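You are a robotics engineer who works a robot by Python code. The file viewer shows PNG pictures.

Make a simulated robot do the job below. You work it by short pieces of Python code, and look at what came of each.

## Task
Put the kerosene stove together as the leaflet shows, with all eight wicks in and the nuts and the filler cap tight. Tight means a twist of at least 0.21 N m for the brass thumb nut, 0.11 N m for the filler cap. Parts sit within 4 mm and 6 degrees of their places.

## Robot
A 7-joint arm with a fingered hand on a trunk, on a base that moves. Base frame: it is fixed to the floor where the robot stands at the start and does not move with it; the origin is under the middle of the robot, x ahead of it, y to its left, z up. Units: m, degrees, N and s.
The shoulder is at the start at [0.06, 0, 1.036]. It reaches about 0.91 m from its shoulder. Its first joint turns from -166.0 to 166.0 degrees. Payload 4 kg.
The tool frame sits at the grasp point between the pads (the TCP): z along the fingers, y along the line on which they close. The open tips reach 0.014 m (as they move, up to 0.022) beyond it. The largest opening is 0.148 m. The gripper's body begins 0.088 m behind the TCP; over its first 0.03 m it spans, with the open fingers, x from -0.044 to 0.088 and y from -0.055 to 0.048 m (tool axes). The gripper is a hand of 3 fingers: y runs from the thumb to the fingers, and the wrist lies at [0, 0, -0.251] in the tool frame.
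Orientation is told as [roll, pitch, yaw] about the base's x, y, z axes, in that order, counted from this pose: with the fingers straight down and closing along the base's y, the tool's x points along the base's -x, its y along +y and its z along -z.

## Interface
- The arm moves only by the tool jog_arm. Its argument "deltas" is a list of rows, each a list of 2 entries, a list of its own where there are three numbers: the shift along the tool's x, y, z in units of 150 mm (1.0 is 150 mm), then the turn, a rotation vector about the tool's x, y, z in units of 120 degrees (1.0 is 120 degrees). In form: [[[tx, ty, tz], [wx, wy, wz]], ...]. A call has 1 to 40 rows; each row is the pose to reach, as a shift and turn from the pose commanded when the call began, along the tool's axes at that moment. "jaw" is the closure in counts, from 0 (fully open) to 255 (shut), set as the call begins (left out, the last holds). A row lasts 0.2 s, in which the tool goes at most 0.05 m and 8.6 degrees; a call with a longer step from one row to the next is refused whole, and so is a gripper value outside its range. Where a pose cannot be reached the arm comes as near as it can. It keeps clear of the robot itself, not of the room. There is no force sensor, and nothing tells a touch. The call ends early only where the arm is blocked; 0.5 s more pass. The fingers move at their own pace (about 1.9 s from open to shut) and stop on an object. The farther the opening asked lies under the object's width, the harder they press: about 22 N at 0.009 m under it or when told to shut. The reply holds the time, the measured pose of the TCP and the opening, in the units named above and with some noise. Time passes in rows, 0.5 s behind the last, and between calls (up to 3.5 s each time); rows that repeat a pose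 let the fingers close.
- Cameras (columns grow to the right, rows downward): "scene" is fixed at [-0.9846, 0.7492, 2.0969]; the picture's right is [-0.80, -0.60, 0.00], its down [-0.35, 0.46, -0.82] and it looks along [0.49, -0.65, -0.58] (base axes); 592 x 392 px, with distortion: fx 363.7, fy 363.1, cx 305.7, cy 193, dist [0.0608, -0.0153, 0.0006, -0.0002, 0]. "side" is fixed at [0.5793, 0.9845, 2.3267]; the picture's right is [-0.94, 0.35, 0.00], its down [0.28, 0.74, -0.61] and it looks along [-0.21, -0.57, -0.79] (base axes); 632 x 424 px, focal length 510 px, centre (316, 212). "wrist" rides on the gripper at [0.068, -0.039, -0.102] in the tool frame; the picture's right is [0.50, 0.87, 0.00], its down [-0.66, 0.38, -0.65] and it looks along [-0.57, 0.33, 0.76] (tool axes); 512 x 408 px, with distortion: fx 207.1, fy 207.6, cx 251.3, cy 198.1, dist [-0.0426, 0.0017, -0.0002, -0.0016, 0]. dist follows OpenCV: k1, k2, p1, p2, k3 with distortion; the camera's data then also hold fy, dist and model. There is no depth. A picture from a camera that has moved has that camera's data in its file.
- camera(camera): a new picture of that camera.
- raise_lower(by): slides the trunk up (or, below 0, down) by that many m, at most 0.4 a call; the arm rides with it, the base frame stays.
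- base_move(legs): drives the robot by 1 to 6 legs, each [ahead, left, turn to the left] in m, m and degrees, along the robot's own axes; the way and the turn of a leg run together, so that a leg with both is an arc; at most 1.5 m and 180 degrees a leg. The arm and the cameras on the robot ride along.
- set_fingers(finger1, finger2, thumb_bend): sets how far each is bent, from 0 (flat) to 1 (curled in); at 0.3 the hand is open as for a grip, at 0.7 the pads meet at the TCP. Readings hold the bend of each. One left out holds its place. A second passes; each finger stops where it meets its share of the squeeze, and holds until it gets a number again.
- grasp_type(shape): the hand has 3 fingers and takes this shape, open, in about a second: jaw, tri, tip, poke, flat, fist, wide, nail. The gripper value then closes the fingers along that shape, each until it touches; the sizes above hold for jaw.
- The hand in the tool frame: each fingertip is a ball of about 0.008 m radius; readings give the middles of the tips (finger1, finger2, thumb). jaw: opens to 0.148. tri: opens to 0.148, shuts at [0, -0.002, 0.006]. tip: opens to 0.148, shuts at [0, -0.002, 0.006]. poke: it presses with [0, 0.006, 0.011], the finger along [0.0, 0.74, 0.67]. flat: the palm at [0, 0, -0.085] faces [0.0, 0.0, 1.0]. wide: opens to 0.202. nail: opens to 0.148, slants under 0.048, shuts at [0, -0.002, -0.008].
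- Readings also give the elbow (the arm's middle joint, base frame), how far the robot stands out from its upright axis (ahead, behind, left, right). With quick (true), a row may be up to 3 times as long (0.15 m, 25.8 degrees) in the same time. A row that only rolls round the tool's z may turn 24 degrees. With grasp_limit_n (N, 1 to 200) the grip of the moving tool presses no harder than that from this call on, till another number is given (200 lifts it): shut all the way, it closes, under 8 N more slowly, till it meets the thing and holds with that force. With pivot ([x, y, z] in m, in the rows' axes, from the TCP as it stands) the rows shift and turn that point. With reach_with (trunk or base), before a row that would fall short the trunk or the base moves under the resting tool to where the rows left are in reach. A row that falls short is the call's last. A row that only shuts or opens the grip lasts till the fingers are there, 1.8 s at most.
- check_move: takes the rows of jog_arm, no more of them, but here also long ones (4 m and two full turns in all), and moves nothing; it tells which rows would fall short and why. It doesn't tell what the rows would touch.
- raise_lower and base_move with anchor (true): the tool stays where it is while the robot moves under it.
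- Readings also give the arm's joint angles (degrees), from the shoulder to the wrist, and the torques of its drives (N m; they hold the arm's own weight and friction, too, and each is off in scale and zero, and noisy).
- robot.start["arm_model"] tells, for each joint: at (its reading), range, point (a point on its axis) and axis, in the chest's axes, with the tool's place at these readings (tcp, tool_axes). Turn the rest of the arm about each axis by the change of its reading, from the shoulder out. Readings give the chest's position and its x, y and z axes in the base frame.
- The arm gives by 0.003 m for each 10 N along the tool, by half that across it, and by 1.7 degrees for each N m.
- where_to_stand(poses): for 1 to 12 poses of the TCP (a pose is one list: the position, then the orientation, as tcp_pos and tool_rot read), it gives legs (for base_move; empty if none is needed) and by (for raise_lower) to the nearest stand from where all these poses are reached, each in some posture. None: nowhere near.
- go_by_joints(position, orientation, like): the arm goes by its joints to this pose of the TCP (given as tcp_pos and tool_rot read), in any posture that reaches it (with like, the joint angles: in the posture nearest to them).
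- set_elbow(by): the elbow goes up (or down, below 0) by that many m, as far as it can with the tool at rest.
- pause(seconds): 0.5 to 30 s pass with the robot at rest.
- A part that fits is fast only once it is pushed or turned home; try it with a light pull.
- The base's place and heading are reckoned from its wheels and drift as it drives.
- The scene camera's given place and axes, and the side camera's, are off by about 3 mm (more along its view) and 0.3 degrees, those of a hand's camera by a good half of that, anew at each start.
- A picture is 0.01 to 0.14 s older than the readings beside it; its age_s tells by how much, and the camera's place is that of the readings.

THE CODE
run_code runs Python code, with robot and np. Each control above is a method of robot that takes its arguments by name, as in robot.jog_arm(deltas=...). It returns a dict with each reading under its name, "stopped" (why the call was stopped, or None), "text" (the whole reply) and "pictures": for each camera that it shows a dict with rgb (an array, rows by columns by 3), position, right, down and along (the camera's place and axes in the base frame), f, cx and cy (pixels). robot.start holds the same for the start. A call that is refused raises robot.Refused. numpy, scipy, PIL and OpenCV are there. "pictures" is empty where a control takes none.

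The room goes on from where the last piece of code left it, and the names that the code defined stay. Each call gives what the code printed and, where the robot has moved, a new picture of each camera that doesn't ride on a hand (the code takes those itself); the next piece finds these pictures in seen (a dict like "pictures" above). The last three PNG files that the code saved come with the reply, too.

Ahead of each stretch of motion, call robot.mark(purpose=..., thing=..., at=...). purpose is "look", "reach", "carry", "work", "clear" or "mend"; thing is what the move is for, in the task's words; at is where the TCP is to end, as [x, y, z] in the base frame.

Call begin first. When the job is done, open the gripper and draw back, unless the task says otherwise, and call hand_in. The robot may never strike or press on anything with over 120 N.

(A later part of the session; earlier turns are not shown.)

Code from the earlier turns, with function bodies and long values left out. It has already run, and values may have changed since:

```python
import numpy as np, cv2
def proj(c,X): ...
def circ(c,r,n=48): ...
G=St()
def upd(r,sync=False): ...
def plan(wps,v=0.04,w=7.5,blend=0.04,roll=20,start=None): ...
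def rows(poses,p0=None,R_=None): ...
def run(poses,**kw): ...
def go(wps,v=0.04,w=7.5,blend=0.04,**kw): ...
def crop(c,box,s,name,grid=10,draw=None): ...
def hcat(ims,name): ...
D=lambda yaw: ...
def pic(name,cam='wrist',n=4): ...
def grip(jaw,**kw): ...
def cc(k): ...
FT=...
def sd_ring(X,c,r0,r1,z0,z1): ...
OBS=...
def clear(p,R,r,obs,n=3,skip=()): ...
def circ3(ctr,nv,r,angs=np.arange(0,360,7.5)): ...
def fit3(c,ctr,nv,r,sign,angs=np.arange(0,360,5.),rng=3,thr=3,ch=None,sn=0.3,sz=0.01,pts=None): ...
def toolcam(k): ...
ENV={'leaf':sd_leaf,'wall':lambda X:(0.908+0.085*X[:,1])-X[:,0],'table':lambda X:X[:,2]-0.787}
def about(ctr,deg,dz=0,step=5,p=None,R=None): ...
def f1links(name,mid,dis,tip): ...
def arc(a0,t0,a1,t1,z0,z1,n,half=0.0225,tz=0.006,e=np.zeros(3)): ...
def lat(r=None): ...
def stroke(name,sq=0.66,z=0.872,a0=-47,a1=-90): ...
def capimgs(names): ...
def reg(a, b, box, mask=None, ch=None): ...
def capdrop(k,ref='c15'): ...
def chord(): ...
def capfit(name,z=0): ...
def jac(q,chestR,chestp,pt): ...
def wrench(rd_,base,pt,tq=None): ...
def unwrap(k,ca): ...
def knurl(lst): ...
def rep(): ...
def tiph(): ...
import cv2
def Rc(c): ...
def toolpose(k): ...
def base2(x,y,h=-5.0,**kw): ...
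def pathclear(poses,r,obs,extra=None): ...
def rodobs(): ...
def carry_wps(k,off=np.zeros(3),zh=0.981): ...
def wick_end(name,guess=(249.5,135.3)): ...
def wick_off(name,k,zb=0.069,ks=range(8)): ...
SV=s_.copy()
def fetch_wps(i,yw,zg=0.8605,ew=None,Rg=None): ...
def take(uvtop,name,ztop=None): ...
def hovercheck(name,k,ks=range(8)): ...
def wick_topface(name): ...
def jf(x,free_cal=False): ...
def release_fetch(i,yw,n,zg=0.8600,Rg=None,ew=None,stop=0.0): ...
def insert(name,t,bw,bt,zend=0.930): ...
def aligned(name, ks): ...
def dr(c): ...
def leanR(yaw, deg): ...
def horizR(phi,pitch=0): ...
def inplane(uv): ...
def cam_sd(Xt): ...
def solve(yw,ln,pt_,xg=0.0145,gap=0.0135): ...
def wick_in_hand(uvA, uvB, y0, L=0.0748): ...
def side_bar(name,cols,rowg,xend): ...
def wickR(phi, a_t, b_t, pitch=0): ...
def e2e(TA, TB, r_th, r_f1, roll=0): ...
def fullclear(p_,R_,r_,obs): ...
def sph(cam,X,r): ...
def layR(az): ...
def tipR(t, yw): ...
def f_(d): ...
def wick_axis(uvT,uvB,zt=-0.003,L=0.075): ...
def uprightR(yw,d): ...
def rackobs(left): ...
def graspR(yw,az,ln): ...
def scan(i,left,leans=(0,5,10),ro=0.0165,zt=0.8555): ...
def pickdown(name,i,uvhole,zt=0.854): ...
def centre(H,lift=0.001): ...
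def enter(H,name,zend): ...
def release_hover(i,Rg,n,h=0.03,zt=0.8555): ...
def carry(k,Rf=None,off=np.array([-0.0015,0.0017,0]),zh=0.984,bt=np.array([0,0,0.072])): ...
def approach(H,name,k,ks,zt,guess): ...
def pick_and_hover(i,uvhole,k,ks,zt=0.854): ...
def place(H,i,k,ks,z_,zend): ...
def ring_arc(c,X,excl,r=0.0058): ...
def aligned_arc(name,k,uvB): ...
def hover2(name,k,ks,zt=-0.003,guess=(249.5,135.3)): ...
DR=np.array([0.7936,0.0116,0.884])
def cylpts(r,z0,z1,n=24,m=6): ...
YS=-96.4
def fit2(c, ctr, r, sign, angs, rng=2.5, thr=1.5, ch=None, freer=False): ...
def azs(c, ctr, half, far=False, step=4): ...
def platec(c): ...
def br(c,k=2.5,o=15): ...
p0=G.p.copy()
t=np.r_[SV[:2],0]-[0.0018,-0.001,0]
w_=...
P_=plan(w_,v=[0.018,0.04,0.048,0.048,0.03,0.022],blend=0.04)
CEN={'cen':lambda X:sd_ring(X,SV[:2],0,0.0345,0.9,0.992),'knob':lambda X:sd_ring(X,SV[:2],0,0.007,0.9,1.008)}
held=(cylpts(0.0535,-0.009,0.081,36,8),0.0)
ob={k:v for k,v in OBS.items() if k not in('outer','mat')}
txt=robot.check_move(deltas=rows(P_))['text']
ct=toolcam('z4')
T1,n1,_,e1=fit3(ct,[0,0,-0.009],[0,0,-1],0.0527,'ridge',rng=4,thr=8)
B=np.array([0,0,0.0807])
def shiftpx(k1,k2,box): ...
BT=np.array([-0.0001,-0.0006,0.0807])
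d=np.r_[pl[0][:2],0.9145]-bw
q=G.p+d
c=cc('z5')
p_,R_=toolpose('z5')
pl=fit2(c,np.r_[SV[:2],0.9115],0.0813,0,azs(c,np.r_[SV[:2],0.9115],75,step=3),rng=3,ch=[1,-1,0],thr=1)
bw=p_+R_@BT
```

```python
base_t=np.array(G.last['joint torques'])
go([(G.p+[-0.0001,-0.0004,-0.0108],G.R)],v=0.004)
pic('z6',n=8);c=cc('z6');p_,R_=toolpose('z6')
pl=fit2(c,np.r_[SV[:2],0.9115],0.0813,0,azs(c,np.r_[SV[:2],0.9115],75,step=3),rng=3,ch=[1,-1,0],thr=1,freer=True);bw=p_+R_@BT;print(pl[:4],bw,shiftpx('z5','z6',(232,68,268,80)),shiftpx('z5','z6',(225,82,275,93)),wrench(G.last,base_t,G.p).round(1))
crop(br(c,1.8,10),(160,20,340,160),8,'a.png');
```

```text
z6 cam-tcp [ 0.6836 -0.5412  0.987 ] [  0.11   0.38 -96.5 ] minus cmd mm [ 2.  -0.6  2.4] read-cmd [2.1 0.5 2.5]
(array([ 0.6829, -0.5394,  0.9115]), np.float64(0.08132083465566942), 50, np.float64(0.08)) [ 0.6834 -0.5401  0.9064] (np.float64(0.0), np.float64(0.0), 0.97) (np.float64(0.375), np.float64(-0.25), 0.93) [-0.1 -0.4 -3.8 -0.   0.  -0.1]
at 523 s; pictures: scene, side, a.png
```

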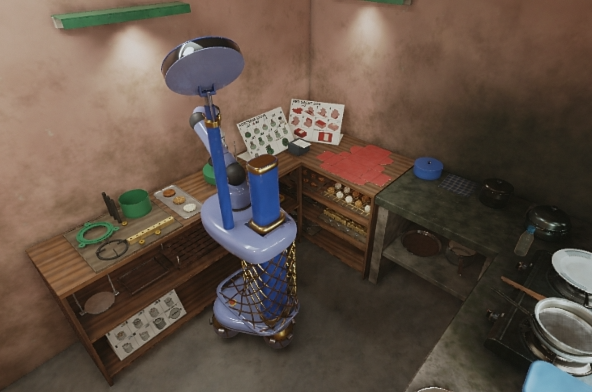

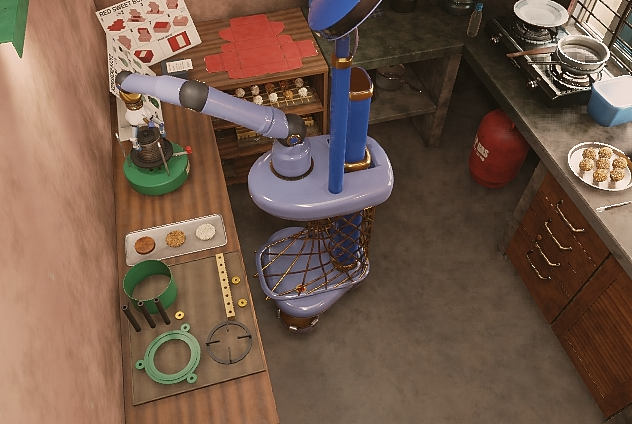

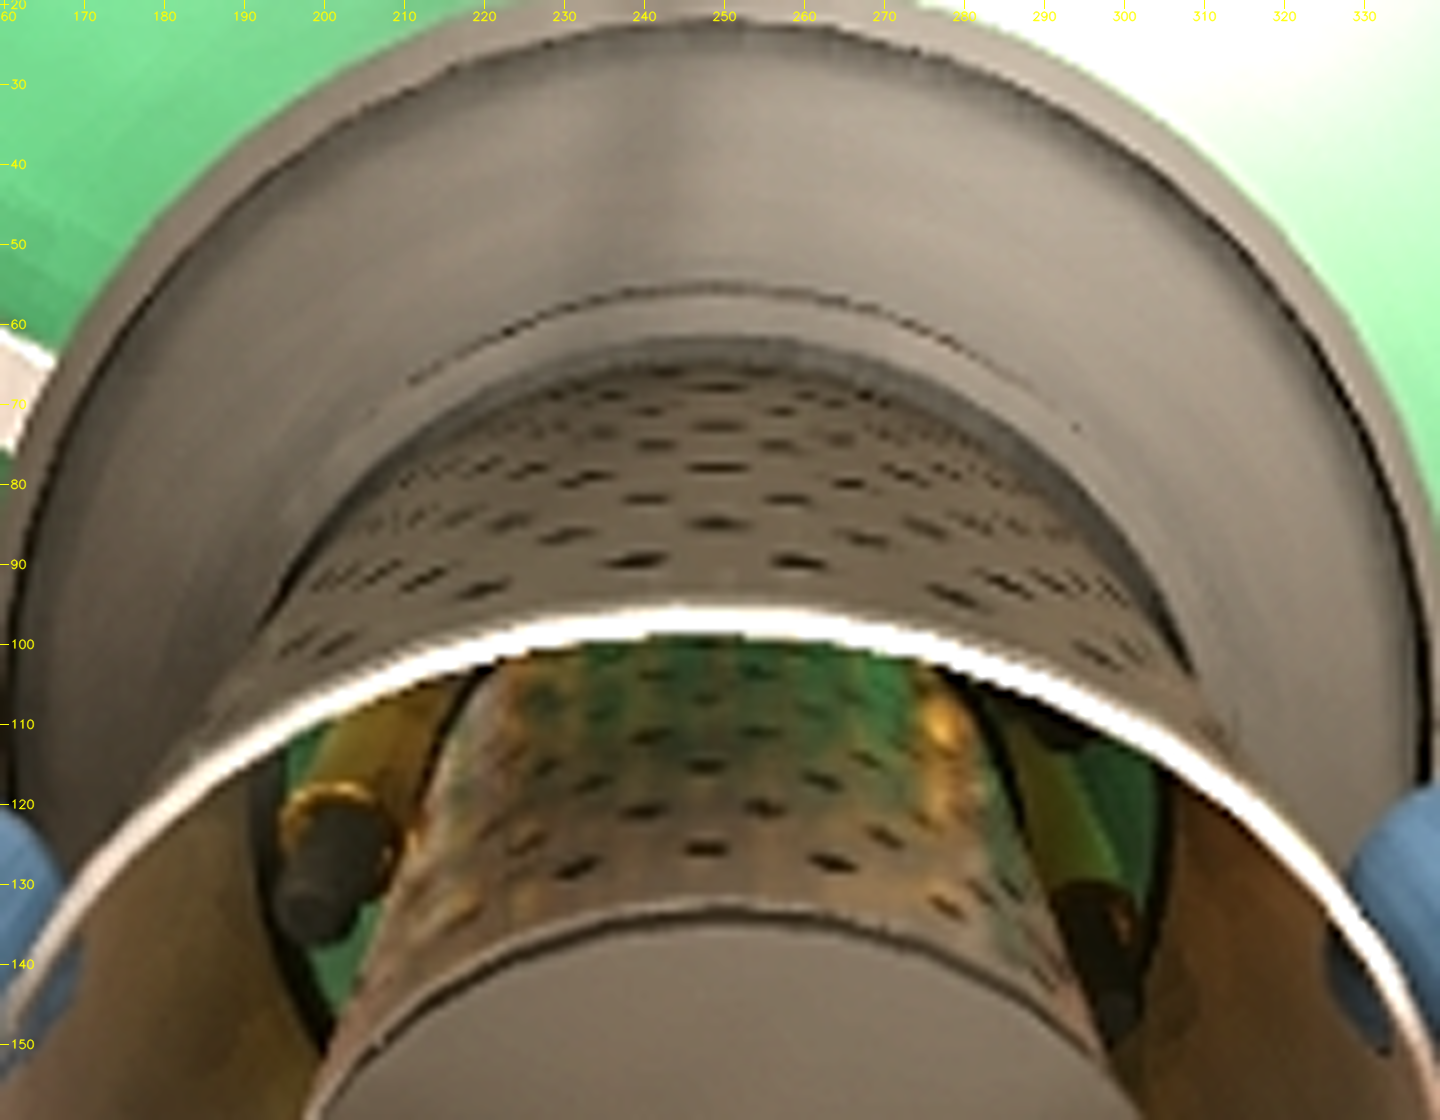

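```python
robot.mark(purpose='clear',thing='outer sleeve',at=[0.68,-0.525,1.07])
grip(50)
P_=plan([(np.r_[G.p[:2],1.04],G.R),(np.array([0.68,-0.525,1.075]),D(-95))],v=[0.02,0.035],blend=0.015);print(pathclear(P_,0.068,rodobs()))
run(P_);pic('z7',n=6);c=cc('z7');pl=platec(c)
print(pl[:4],fit3(c,np.r_[SV[:2],0.994],[0,0,1],0.0527,'ridge',rng=4,thr=8))
crop(c,(140,30,360,230),6,'a.png',draw=[(circ(np.r_[pl[0][:2],0.9945],0.0527),(255,0,0)),(circ(np.r_[pl[0][:2],0.991],0.0342),(255,0,0))]);
```

```text
w 0.1189 [0.38, 0.38, 0.38] [[0.0589, 0.0334, 0.0067], [-0.0584, 0.0334, 0.006], [0.0002, -0.0675, 0.0062]]
(59.3, 'rodL', 'cam', array([ 0.682, -0.541,  0.989]))
z7 cam-tcp [ 0.6826 -0.5269  1.0759] [  0.25   0.41 -95.37] minus cmd mm [ 2.6 -1.9  0.9] read-cmd [ 2.9 -0.3  0.1]
(array([ 0.6833, -0.5398,  0.9115]), np.float64(0.08130001592023796), 73, np.float64(0.13)) (array([ 0.6829, -0.5406,  0.9968]), array([ 0.0001, -0.003 ,  1.    ]), 72, np.float64(0.07446303700266166))
at 526 s; pictures: scene, side, a.png
```

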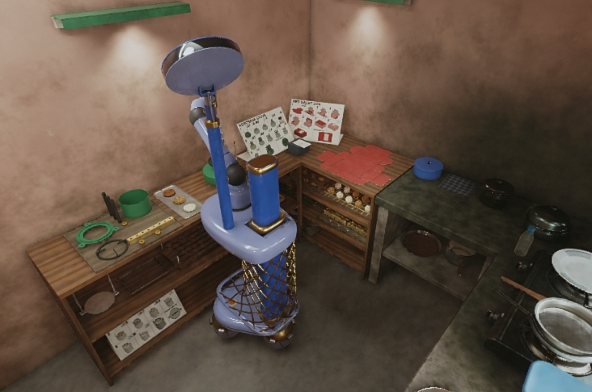

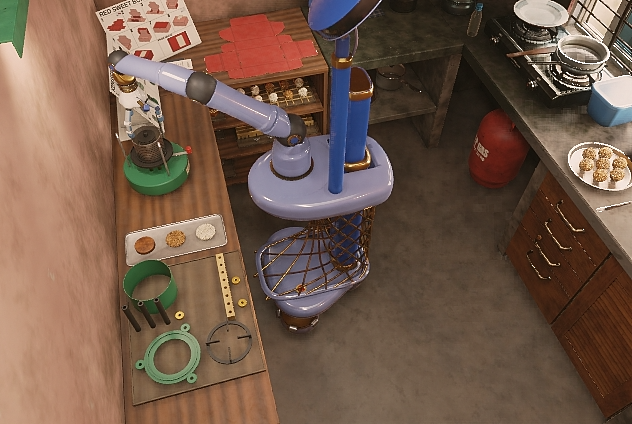

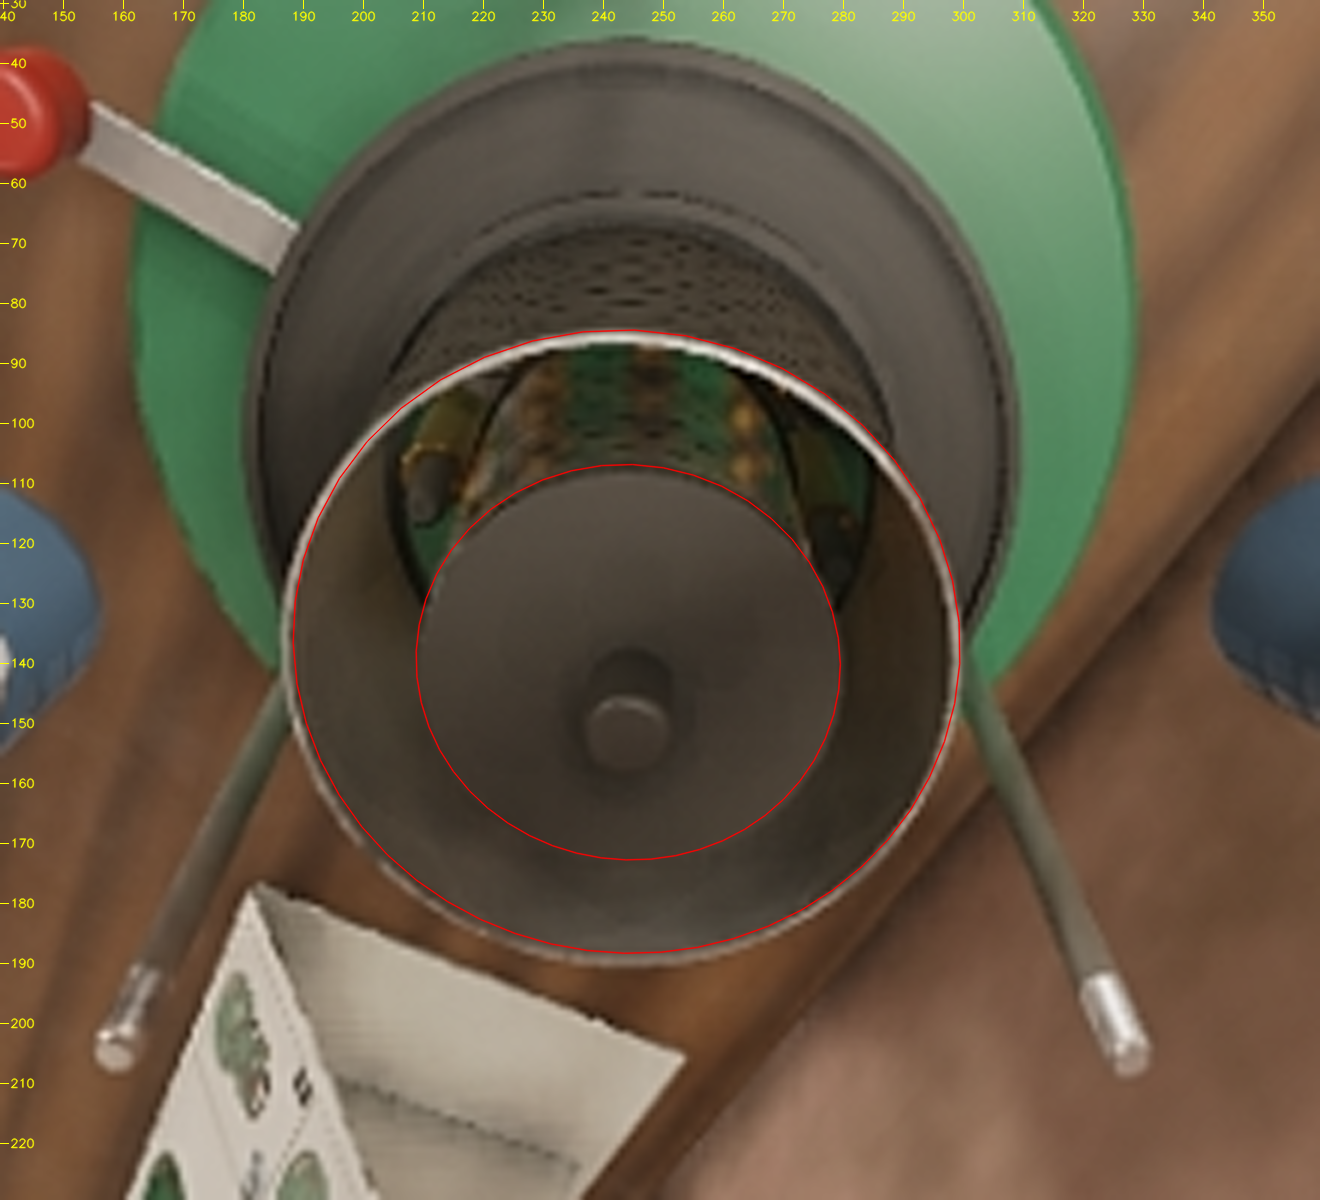

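```python
del OBS['outer']
SV[:2]=[0.6833,-0.5398]
c=cc('z1');A_=np.arange(0,360,3.);X=circ3(DR,np.array([0,0,1.]),0.076,A_);u=proj(c,X);A_=A_[(u[:,0]<372)&(u[:,1]>180)&((u[:,0]<355)|(u[:,1]<200))]
print(fit2(c,DR,0.0762,'ridge',A_,rng=4,thr=5)[:4])
c=cc('x1');A_=np.arange(0,360,3.);X=circ3(DR,np.array([0,0,1.]),0.076,A_);u=proj(c,X);A_=A_[(abs(u[:,0]-250)>16)&(u[:,1]<300)]
print(fit2(c,DR,0.0762,'ridge',A_,rng=4,thr=5,freer=True)[:4])
print(FT)
robot.mark(purpose='reach',thing='drum',at=[0.791,0.008,0.865])
r=robot.grasp_type(shape='wide');upd(r);print(r['width'],r['fingertips'],r['bend'])
```

```text
(array([0.7903, 0.0107, 0.884 ]), np.float64(0.07619999202978167), 47, np.float64(0.49))
(array([0.7906, 0.0115, 0.884 ]), np.float64(0.07599602007461631), 79, np.float64(0.13))
{'f': array([[ 0.008 ,  0.041 , -0.044 ,  0.026 , -0.0125],
       [ 0.015 ,  0.046 , -0.0449,  0.0323, -0.0126],
       [ 0.025 ,  0.053 , -0.0468,  0.0414, -0.0143],
       [ 0.05  ,  0.0638, -0.0518,  0.0609, -0.0171],
       [ 0.082 ,  0.0654, -0.0529,  0.0773, -0.0206]]), 't': array([[ 0.008 ,  0.042 , -0.0445,  0.019 , -0.0185],
       [ 0.015 ,  0.0483, -0.0458,  0.0266, -0.0189],
       [ 0.0243,  0.0575, -0.0484,  0.0396, -0.0194],
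       [ 0.05  ,  0.0654, -0.0529,  0.0542, -0.0208],
       [ 0.082 ,  0.0654, -0.053 ,  0.078 , -0.0207],
       [ 0.109 ,  0.077 , -0.062 ,  0.098 , -0.036 ]])}
0.201 [[0.0945, 0.0545, -0.011], [-0.0934, 0.0559, -0.0113], [-0.0004, -0.1082, -0.0125]] [0.05, 0.06, 0.0]
at 527 s; pictures: scene, side
```

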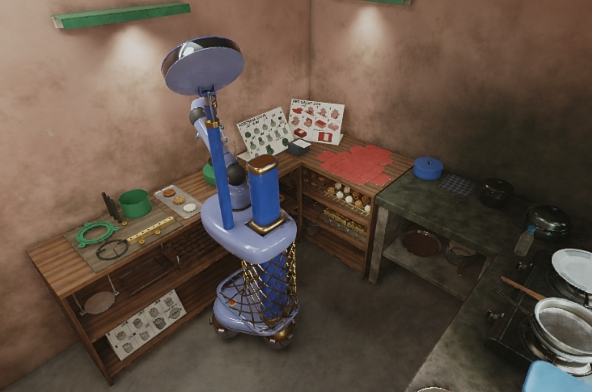

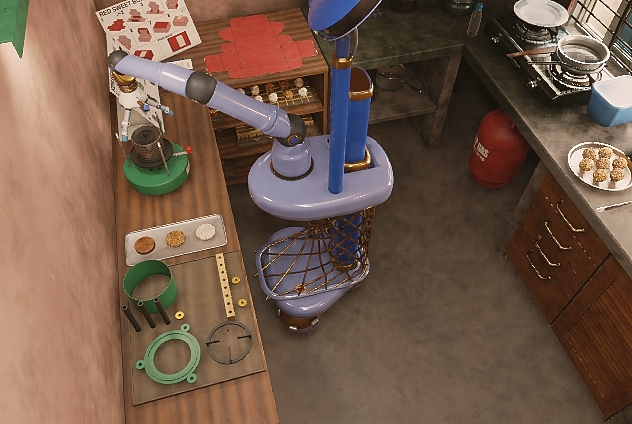

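```python
FT['f']=np.vstack([FT['f'],[0.109,0.077,-0.062,0.098,-0.036]])
DR=np.array([0.7905,0.0105,0.884]);Rg=D(-121);tg=np.r_[DR[:2],0.915]-[0.004,-0.0005,0]
w_=[(np.array([0.70,-0.36,1.08]),D(-102)),(tg+[-0.015,-0.03,0.10],Rg),(tg,Rg)]
P_=plan(w_,v=[0.048,0.048,0.03],blend=0.05)
ob={**rodobs(),**OBS,'wall':ENV['wall']}
cl=pathclear(P_,0.096,ob);print(len(P_),cl,clear(np.r_[DR[:2],0.875],Rg,0.095,ob,n=5));txt=robot.check_move(deltas=rows(plan(w_+[(tg-[0,0,0.05],Rg)],v=0.048,blend=0.05)))['text'];print(txt)
assert cl[0]>8 and txt.startswith('every')
run(P_,jaw=34)
pic('d1w',n=6);c=cc('d1w');print(G.last['fingertips'],G.last['width'],G.last['bend'])
r_=fit2(c,DR,0.076,'ridge',np.arange(0,360,3.),rng=6,freer=True,thr=5);print(r_[:4])
rb=fit2(c,np.r_[r_[0][:2],0.789],0.076,0,np.arange(0,360,3.),rng=3,freer=True,ch=[-1,2,-1],thr=3);print(rb[:4])
crop(c,(50,0,460,330),4,'a.png',draw=[(circ(r_[0],r_[1]),(255,0,0)),(circ(np.r_[r_[0][:2],0.789],r_[1]),(255,0,0))]);
```

```text
16 (21.4, 'drum', 'f1-d', array([0.786, 0.011, 0.915])) [(5.4, 'drum', 'f1-d'), (31.0, 'wall', 'f1-d'), (41.2, 'sp1', 'cam'), (43.3, 'sp0', 'cam'), (51.9, 'sp2', 'f1-d')]
every row is in reach
fingertips at the last pose, as now bent (base frame): [[0.888, 0.063, 0.88], [0.79, -0.098, 0.878], [0.699, 0.066, 0.881]]
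d1w cam-tcp [0.7898 0.0103 0.9169] [  -0.14    0.48 -121.2 ] minus cmd mm [ 3.3 -0.7  1.9] read-cmd [ 5.3 -0.1  2.9]
[[0.0825, 0.0465, -0.0023], [-0.0826, 0.0481, -0.0015], [0.0002, -0.0965, -0.0026]] 0.174 [0.19, 0.19, 0.11]
(array([0.7899, 0.0094, 0.884 ]), np.float64(0.0756807662995887), 120, np.float64(0.15))
(array([0.7897, 0.0102, 0.789 ]), np.float64(0.07528988620108061), 120, np.float64(0.42))
at 531 s; pictures: scene, side, a.png
```

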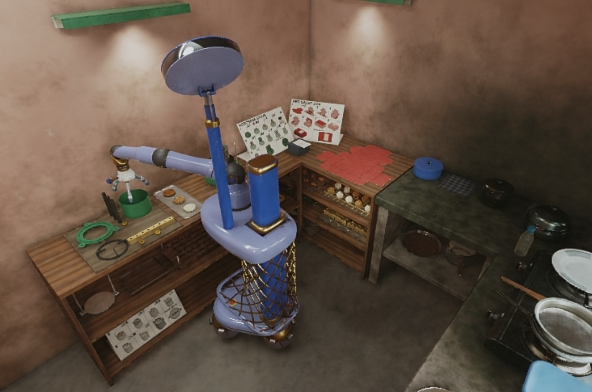

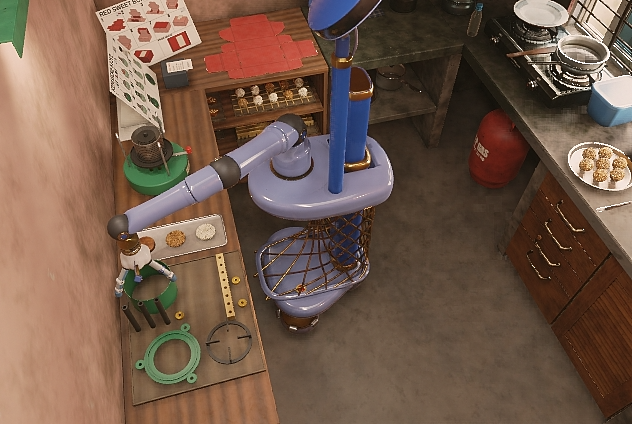

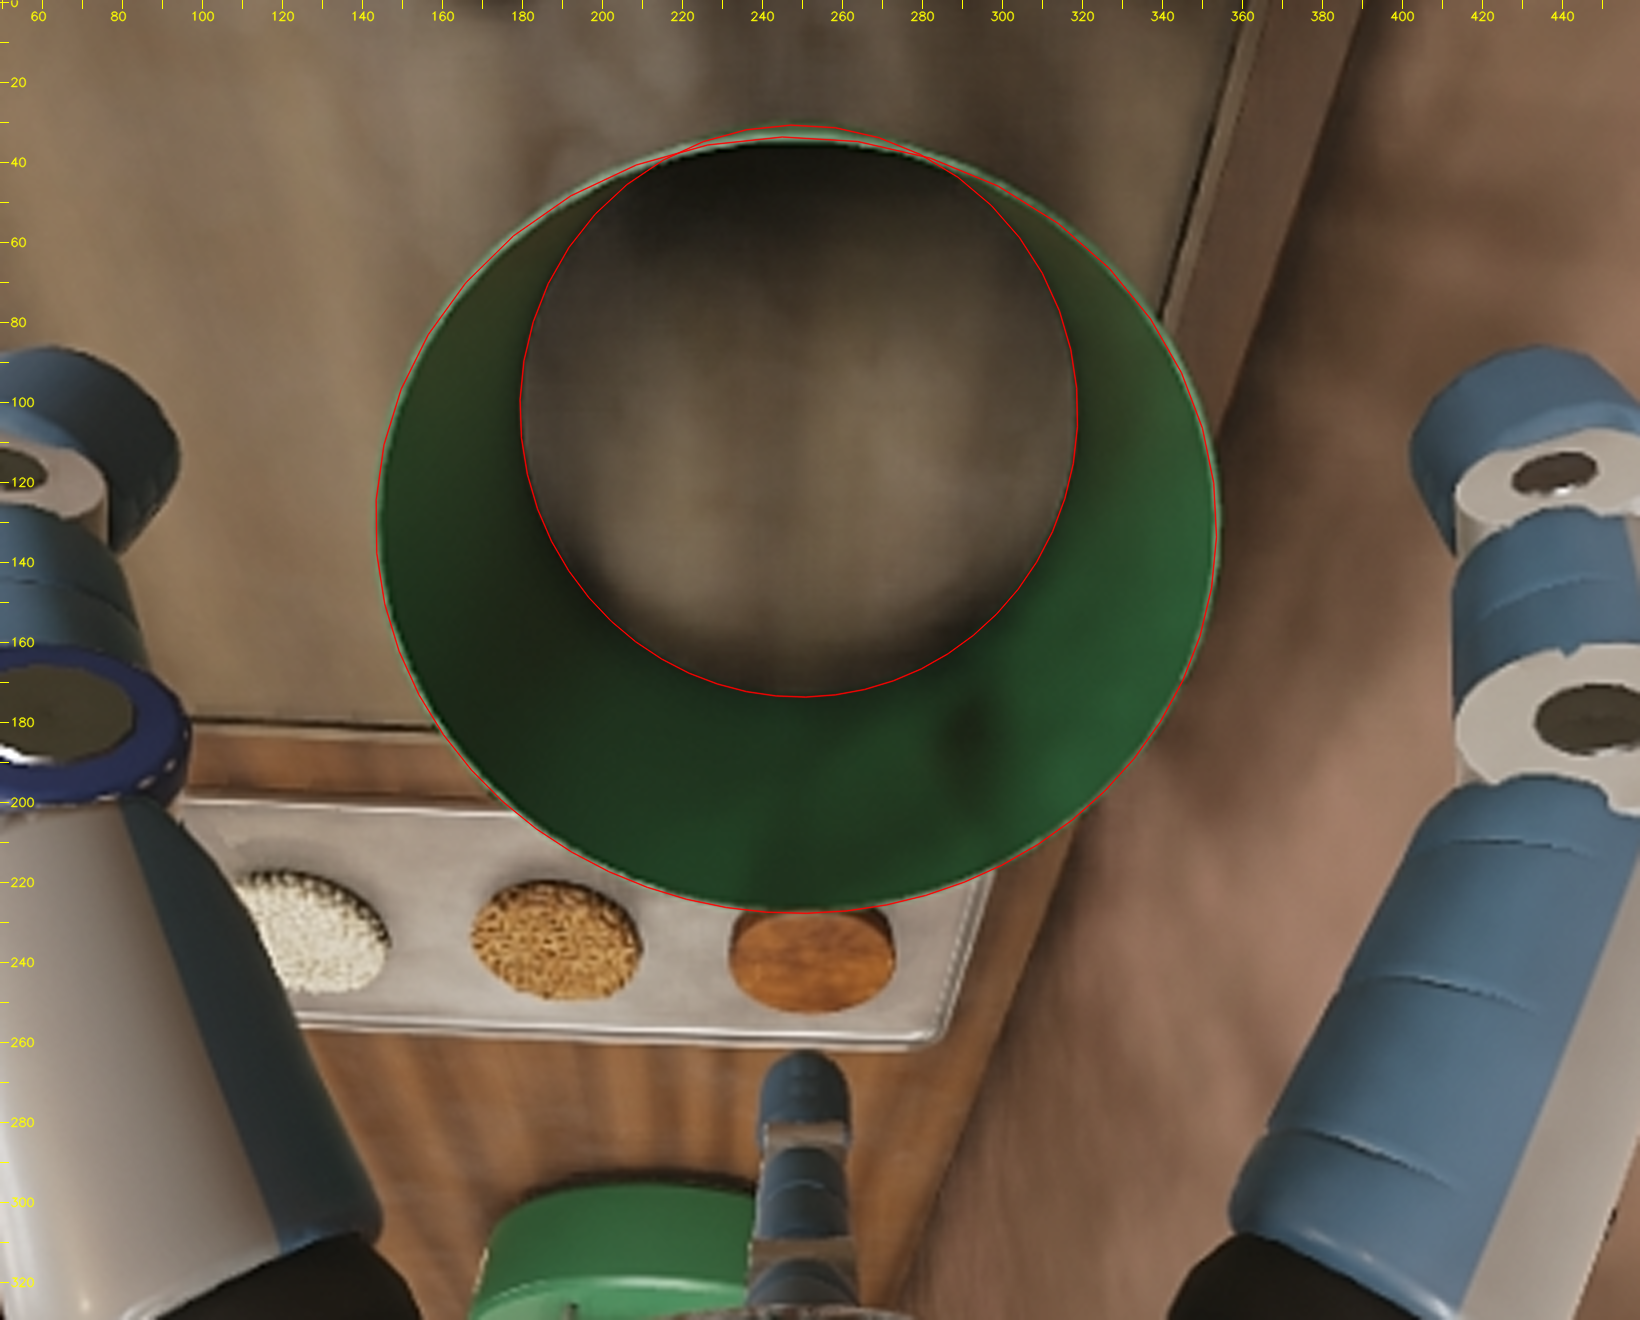

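```python
DR=np.array([0.7899,0.0096,0.884]);p_,R_=toolpose('d1w');d=np.r_[DR[:2],0.8755]-p_;print(d);q=G.p+d
go([(q+[0,0,0.02],G.R),(q,G.R)],v=0.012,blend=0.008)
pic('d2w',n=4)
grip(255,grasp_limit_n=16)
pic('d3w',n=6)
for k in('d2w','d3w'):
    ct=toolcam(k);print(fit3(ct,[0,0,-0.0085],[0,0,-1],0.0757,'ridge',rng=6,thr=5),fit2(ct,np.array([0,0,0.0865]),0.0752,0,azs(ct,np.array([0,0,0.08]),110,True),rng=3,ch=[-1,2,-1])[:4])
print(toolpose('d3w')[0])
hcat([crop(toolcam(k),(40,0,470,320),2.3,None,grid=20) for k in('d2w','d3w')],'a.png')
```

```text
[-0.0009 -0.001  -0.0419]
d2w cam-tcp [0.7917 0.0095 0.8769] [  -0.14    0.53 -121.09] minus cmd mm [ 6.1 -0.5  3.8] read-cmd [ 5.6 -0.6  3. ]
w 0.1445 [0.3, 0.3, 0.31] [[0.0713, 0.0411, 0.0046], [-0.0723, 0.0417, 0.004], [0.0002, -0.0836, 0.0047]]
d3w cam-tcp [0.792  0.0098 0.8769] [  -0.04    0.51 -121.13] minus cmd mm [ 6.4 -0.2  3.8] read-cmd [ 5.9 -0.4  3. ]
(array([-0.0003,  0.0003, -0.0071]), array([ 0.0159, -0.0001, -0.9999]), 72, np.float64(0.15724716681352058)) (array([-0.0011,  0.0001,  0.0865]), np.float64(0.07519997206167728), 55, np.float64(0.46))
(array([-0.0006,  0.0001, -0.007 ]), array([ 0.023 ,  0.0012, -0.9997]), 71, np.float64(0.19760844012931683)) (array([-0.0014, -0.0007,  0.0865]), np.float64(0.07519997977628791), 55, np.float64(0.43))
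[0.7918 0.0097 0.8765]
at 534 s; pictures: scene, side, a.png
```

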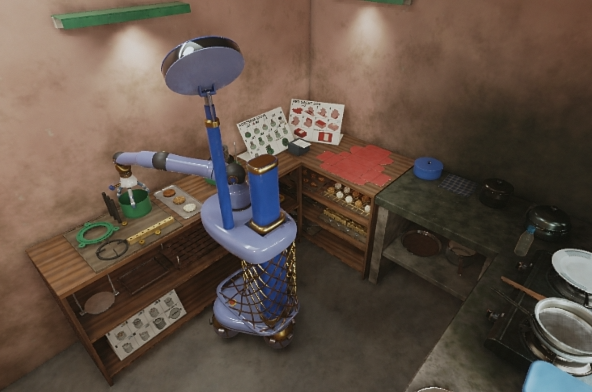

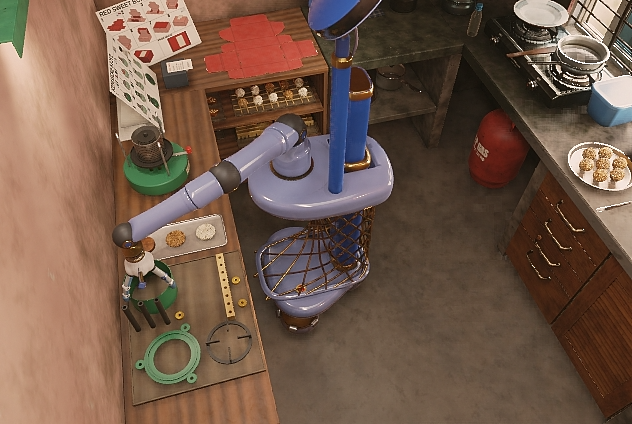

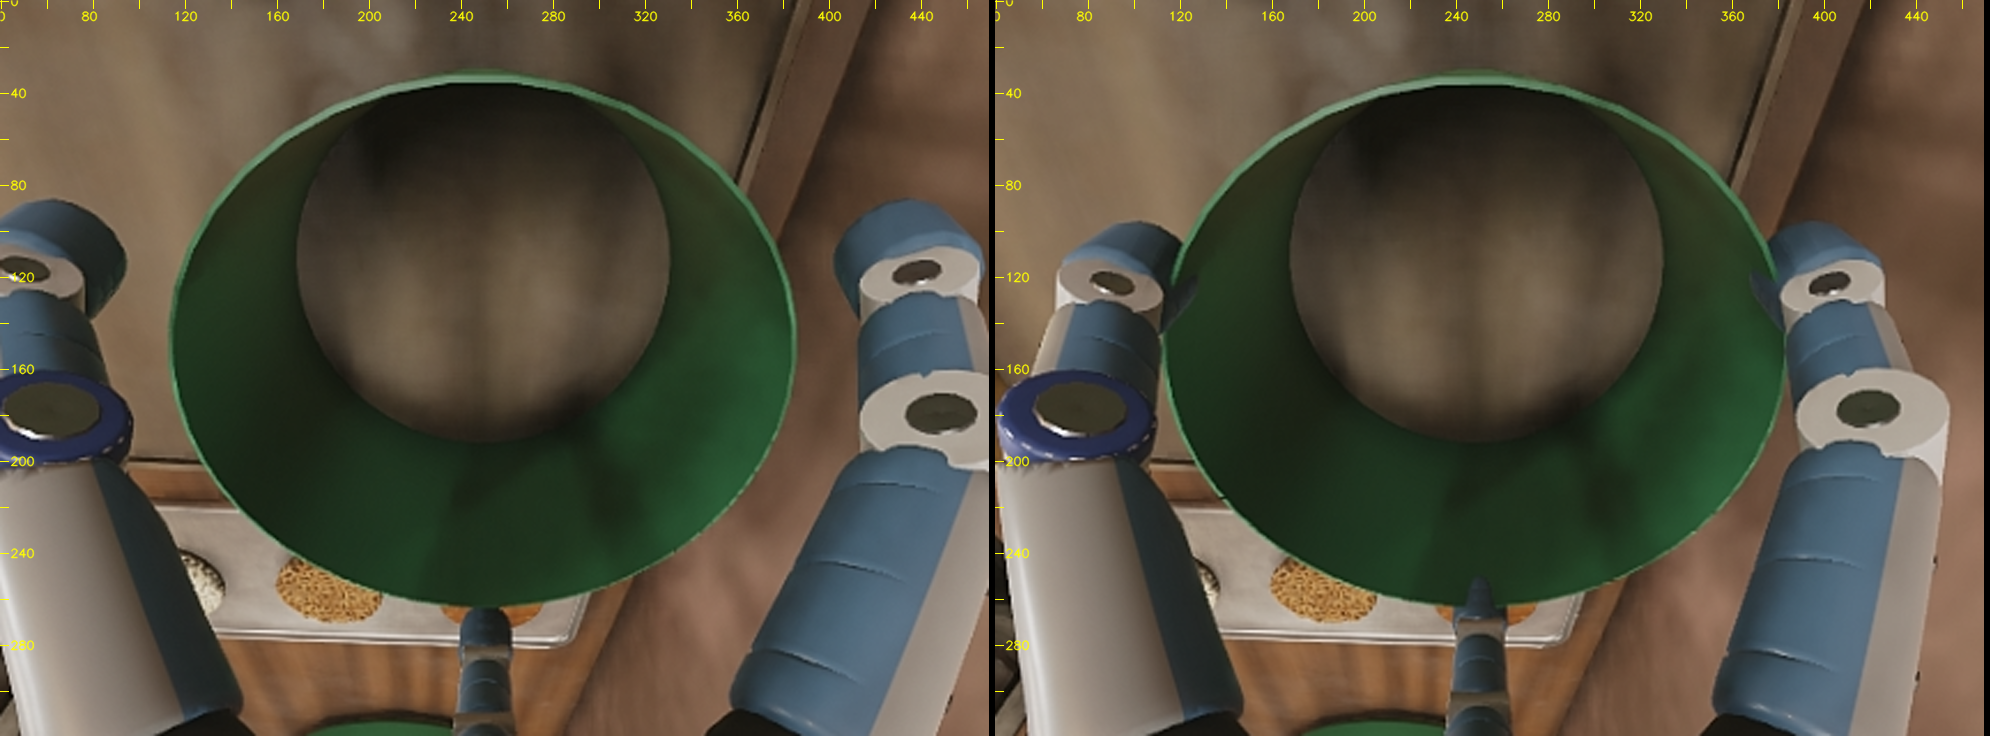

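```python
robot.mark(purpose='carry',thing='drum',at=[SV[0],SV[1],0.993])
T0,n0,_,_=fit3(toolcam('d3w'),[0,0,-0.0085],[0,0,-1],0.0757,'ridge',rng=6,thr=5)
go([(G.p+[0,0,0.03],G.R)],v=0.012)
pic('d4w',n=4);T1,n1,_,e1=fit3(toolcam('d4w'),T0,n0,0.0757,'ridge',rng=4,thr=5);print(T1-T0,n1-n0,e1,G.last['width'])
p0=G.p.copy();t=np.r_[SV[:2],0]-[0.002,-0.001,0]
w_=[(p0+[-0.01,-0.012,0.07],G.R),(np.array([0.73,-0.20,1.125]),D(-110)),(t+[0,0,1.15],D(YS)),(t+[0,0,1.125],D(YS))]
P_=plan(w_,v=[0.03,0.042,0.042,0.025],blend=0.04)
held=(cylpts(0.0765,-0.008,0.088,48,8),0.0)
CEN={'cen':lambda X:sd_ring(X,SV[:2],0,0.0535,0.9,0.997),'knob':lambda X:sd_ring(X,SV[:2],0,0.007,0.9,1.008)}
ob={k:v for k,v in OBS.items() if k not in('drum','mat')};ob['wall']=ENV['wall'];ob['leaf']=ENV['leaf']
print(len(P_),pathclear(P_,0.084,ob,held),pathclear(P_,0.084,{**rodobs(),**CEN},held));txt=robot.check_move(deltas=rows(P_))['text'];print(txt)
```

```text
d4w cam-tcp [0.7904 0.0089 0.9071] [  -0.06    0.56 -121.14] minus cmd mm [ 4.8 -1.1  4. ] read-cmd [ 6.1 -0.7  4.1]
[ 0.      0.0002 -0.0001] [0.0006 0.0063 0.    ] 0.24663288585972942 0.1443
19 (37.4, 'sp1', 'held', array([0.785, 0.009, 0.91 ])) (19.0, 'rodL', 'held', array([ 0.681, -0.539,  1.125]))
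every row is in reach
fingertips at the last pose, as now bent (base frame): [[0.731, -0.474, 1.12], [0.716, -0.616, 1.12], [0.601, -0.531, 1.119]]
at 535 s; pictures: scene, side
```

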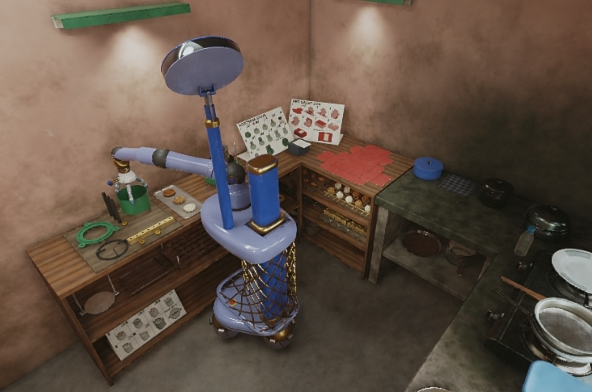

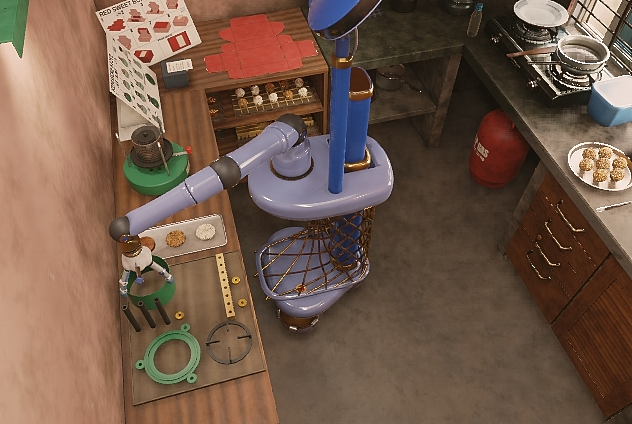

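```python
w_=w_[:3]+[(t+[0,0,1.10],D(YS)),(t+[0,0,1.012],D(YS))]
P_=plan(w_,v=[0.03,0.042,0.042,0.025,0.022],blend=0.035)
cl=pathclear(P_,0.084,{**rodobs(),**CEN},held);print(len(P_),cl);assert cl[0]>10
run(P_);pic('d5w',n=8);c=cc('d5w');ct=toolcam('d5w');print(G.last['width'])
T1,n1,_,e1=fit3(ct,T0,n0,0.0757,'ridge',rng=4,thr=5);print(T1,n1,e1)
p_,R_=toolpose('d5w');print(p_)
B=np.array([-0.001,-0.0005,0.0875])
crop(c,(90,0,410,290),5,'a.png',draw=[(circ(p_+R_@B,0.0752),(255,0,0)),(circ(np.r_[SV[:2],0.9115],0.0813),(0,255,255)),(circ(np.r_[SV[:2],0.9962],0.0527),(0,255,255))]);
```

```text
24 (15.9, 'rodL', 'held', array([ 0.681, -0.539,  1.108]))
d5w cam-tcp [ 0.6819 -0.5387  1.0116] [  0.27   0.27 -96.72] minus cmd mm [ 0.6  0.1 -0.4] read-cmd [ 0.9  0.7 -0.7]
0.1454
[-0.0011 -0.0002 -0.006 ] [ 0.0252  0.0005 -0.9997] 0.15251942688083303
[ 0.6821 -0.5384  1.0114]
at 540 s; pictures: scene, side, a.png
```

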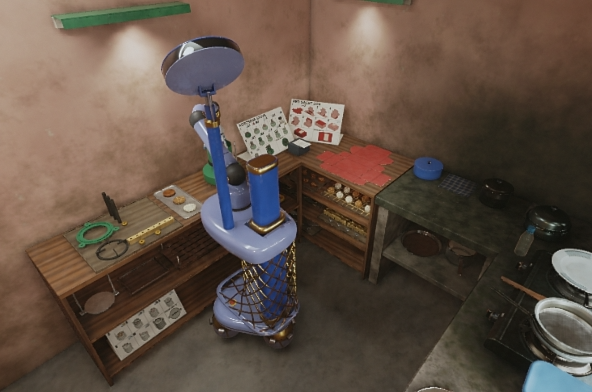

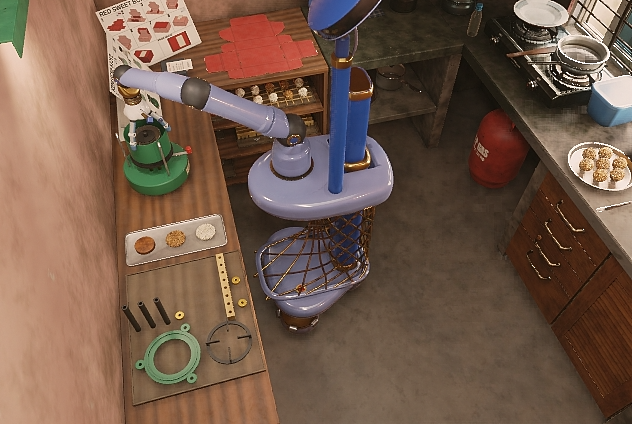

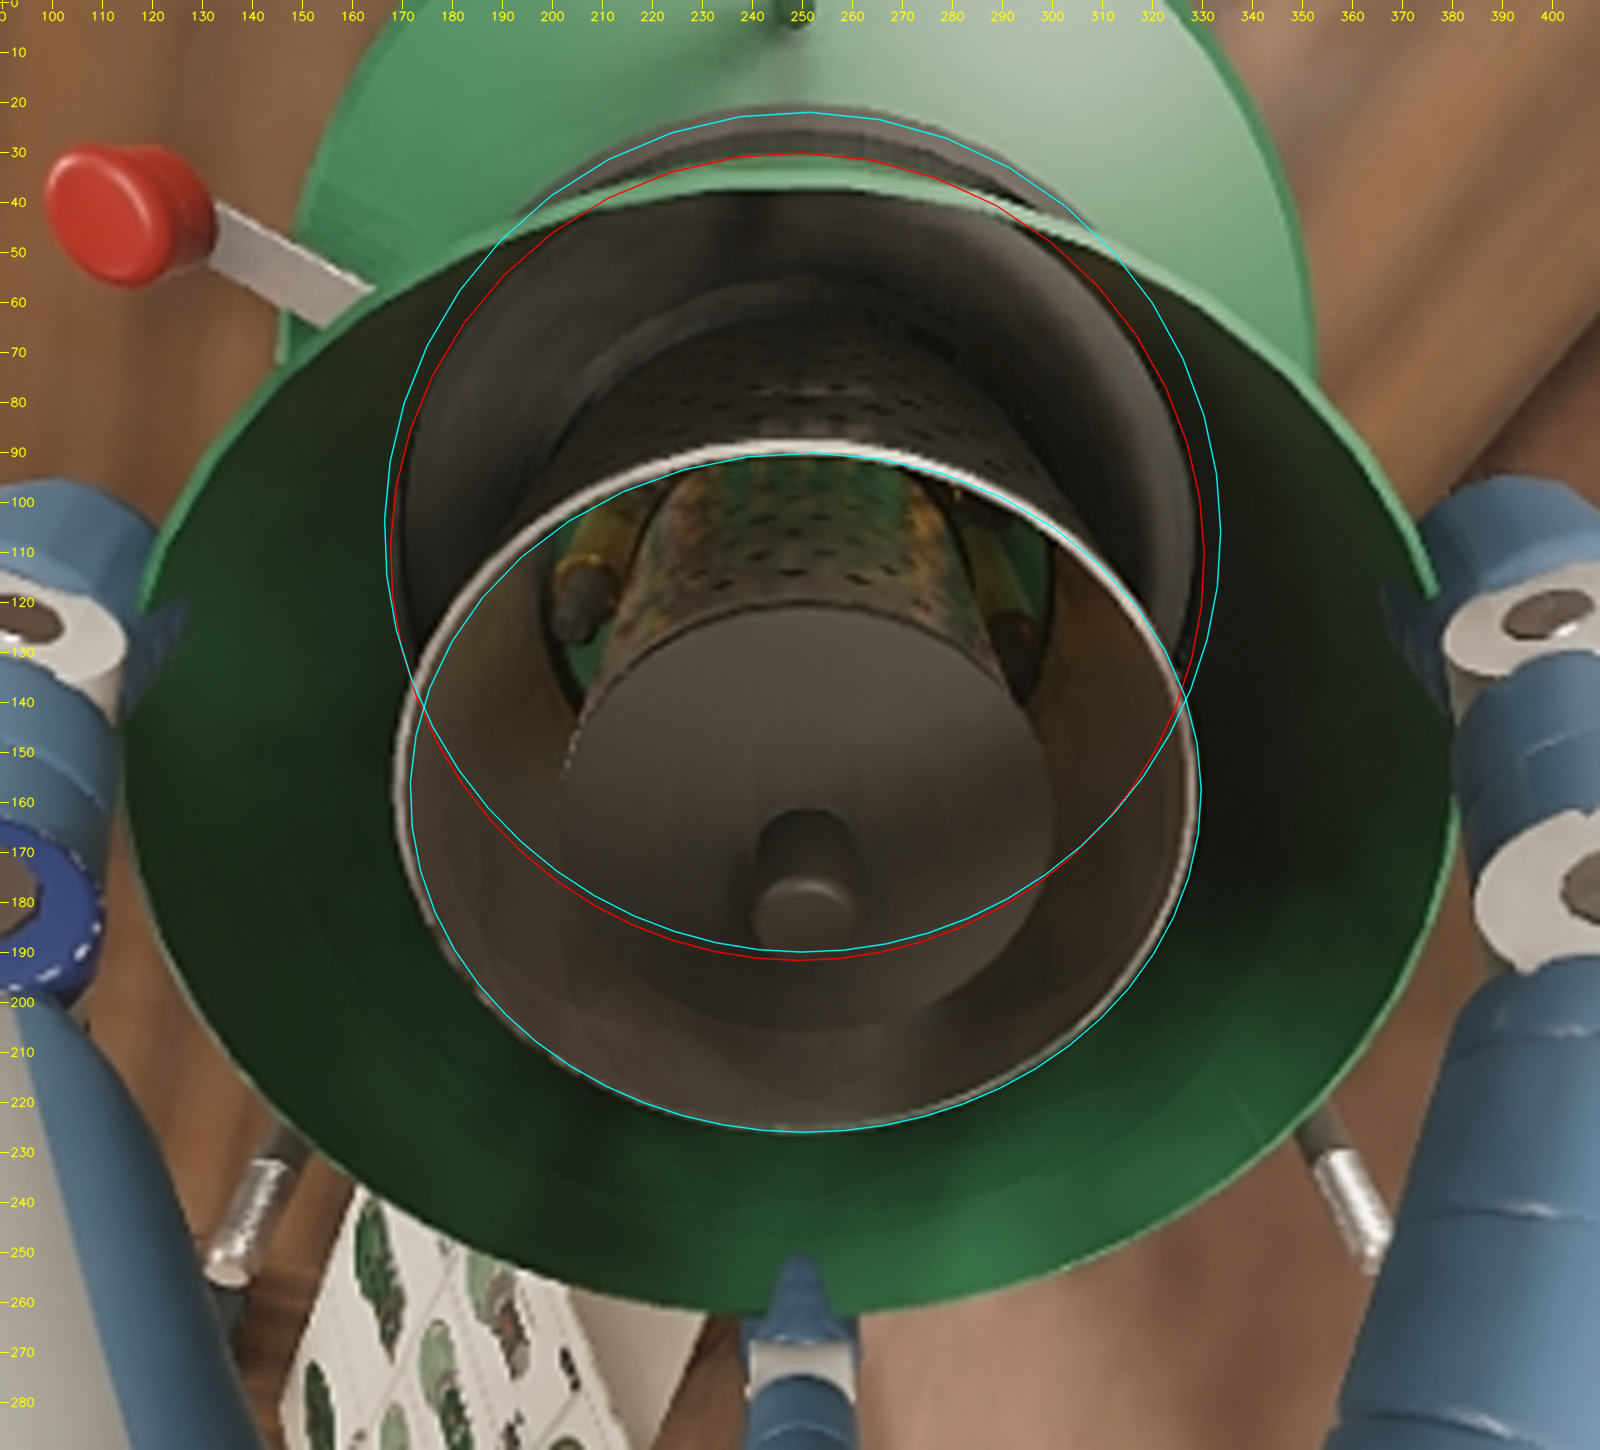

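```python
def sleevec(c): return fit2(c,np.r_[SV[:2],0.9962],0.0527,'ridge',np.arange(0,360,4.),rng=4,thr=8,freer=True)
print(sleevec(c)[:4],sleevec(cc('z7'))[:4],platec(cc('z7'))[:4])
pl=fit2(c,np.r_[SV[:2],0.9115],0.0813,0,azs(c,np.r_[SV[:2],0.9115],30,step=1.5),rng=3,ch=[1,-1,0],thr=1);print(pl[:4])
for k in('d3w','d5w'):
    ct=toolcam(k);Bz=np.array([0,0,0.0875 if k=='d3w' else 0.0885])
    A_=np.array([a for a in azs(ct,Bz,100,step=2) if a not in azs(ct,Bz,42,step=2)])
    print(k,fit2(ct,Bz,0.0752,0,A_,rng=3,thr=0.8)[:4],fit2(ct,Bz,0.0763,0,azs(ct,Bz,14,step=1.5),rng=2,thr=0.8,ch=[1,-1,0])[:4])
hcat([crop(br(toolcam(k),3,5),(155,10,345,150),5,None,grid=10,draw=[(circ([-0.001,-0.0005,0.088],0.0752,96),(255,0,0))]) for k in('d3w','d5w')],'a.png')
```

```text
(array([ 0.6818, -0.5395,  0.9962]), np.float64(0.05255145990939831), 90, np.float64(0.08)) (array([ 0.6829, -0.5408,  0.9962]), np.float64(0.05280054669384442), 89, np.float64(0.01)) (array([ 0.6833, -0.5398,  0.9115]), np.float64(0.08130001795329803), 73, np.float64(0.13))
(array([ 0.6824, -0.5392,  0.9115]), np.float64(0.08129999940073454), 40, np.float64(0.06))
d3w (array([-0.0019, -0.0003,  0.0875]), np.float64(0.07519997436329186), 58, np.float64(0.14)) (array([-0.0023, -0.0013,  0.0875]), np.float64(0.07629999996011942), 19, np.float64(0.13))
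d5w (array([-0.0025, -0.0003,  0.0885]), np.float64(0.07519997926816738), 58, np.float64(0.52)) (array([-0.0023, -0.0002,  0.0885]), np.float64(0.07630000005086277), 19, np.float64(0.06))
at 540 s; pictures: a.png
```

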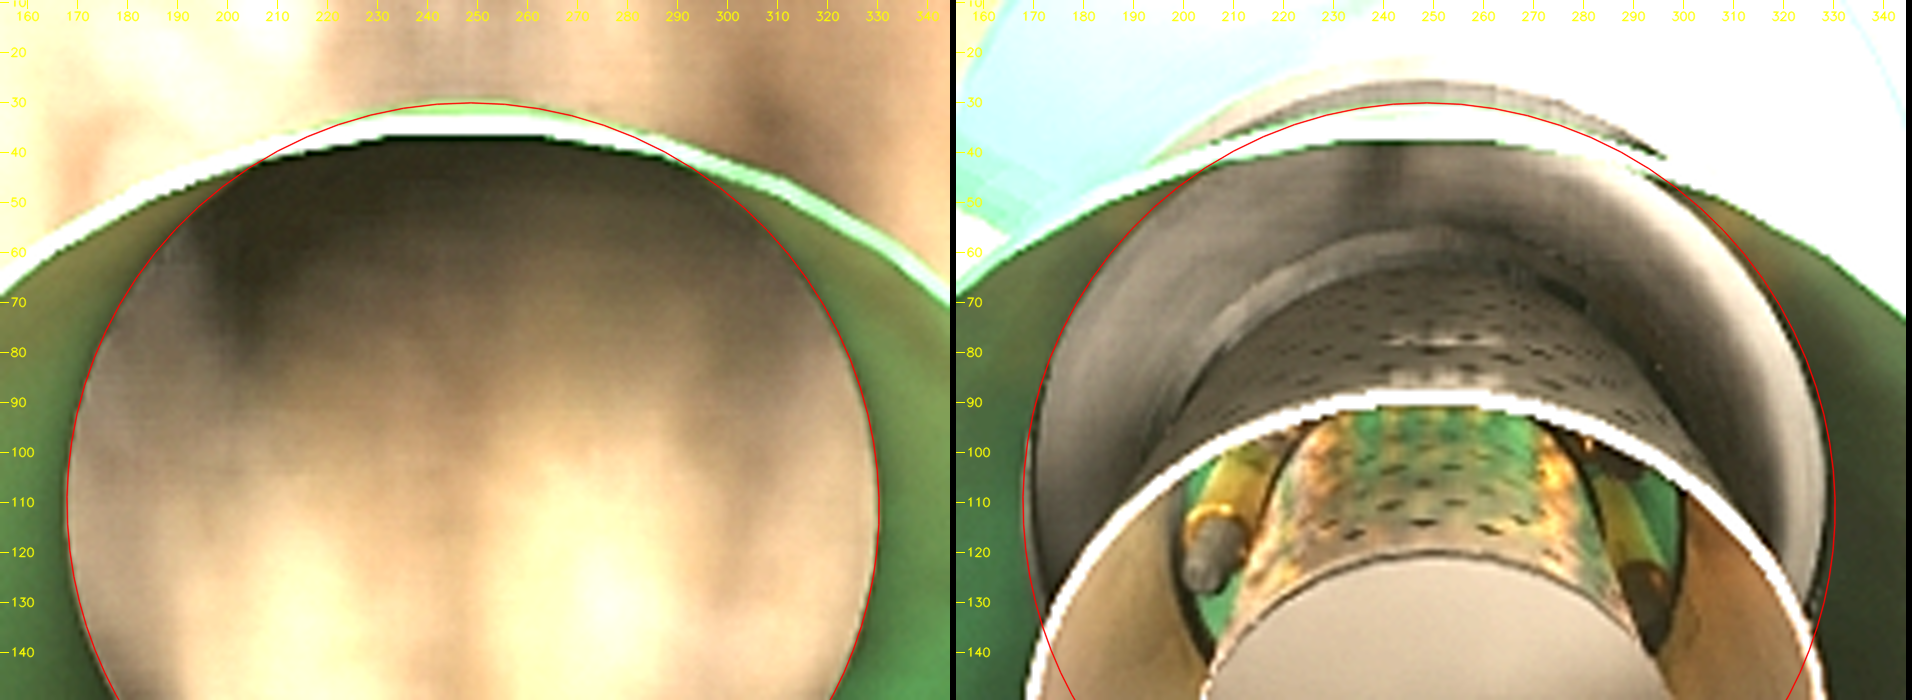

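```python
BT=np.array([-0.0023,-0.0004,0.0885]);bw=p_+R_@BT;d=np.r_[0.6823,-0.5388,0.9055]-bw;print(bw,d);q=G.p+d
base_t=np.array(G.last['joint torques'])
go([(np.r_[q[:2],G.p[2]-0.003],G.R),(q,G.R)],v=[0.003,0.004],blend=0.0015)
pic('d6w',n=8);c=cc('d6w');ct=toolcam('d6w');p_,R_=toolpose('d6w')
T1,n1,_,e1=fit3(ct,T1,n1,0.0757,'ridge',rng=4,thr=5);print(T1,n1,e1,p_+R_@BT,wrench(G.last,base_t,G.p).round(1),sleevec(c)[:4])
crop(br(ct,2,5),(150,5,350,150),8,'a.png');
```

```text
[ 0.6818 -0.5403  0.9229] [ 0.0005  0.0015 -0.0174]
d6w cam-tcp [ 0.6839 -0.5388  0.9953] [  0.2    0.36 -96.75] minus cmd mm [ 2.1 -1.5  0.7] read-cmd [ 2.8 -0.8  1.9]
[-0.0011 -0.0002 -0.0062] [ 0.0252  0.0033 -0.9997] 0.16439333799715683 [ 0.6839 -0.5403  0.9074] [ 0.1  0.  -1.6  0.  -0.   0.1] (array([ 0.6827, -0.5412,  0.9962]), np.float64(0.05289218954335434), 90, np.float64(0.08))
at 542 s; pictures: scene, side, a.png
```

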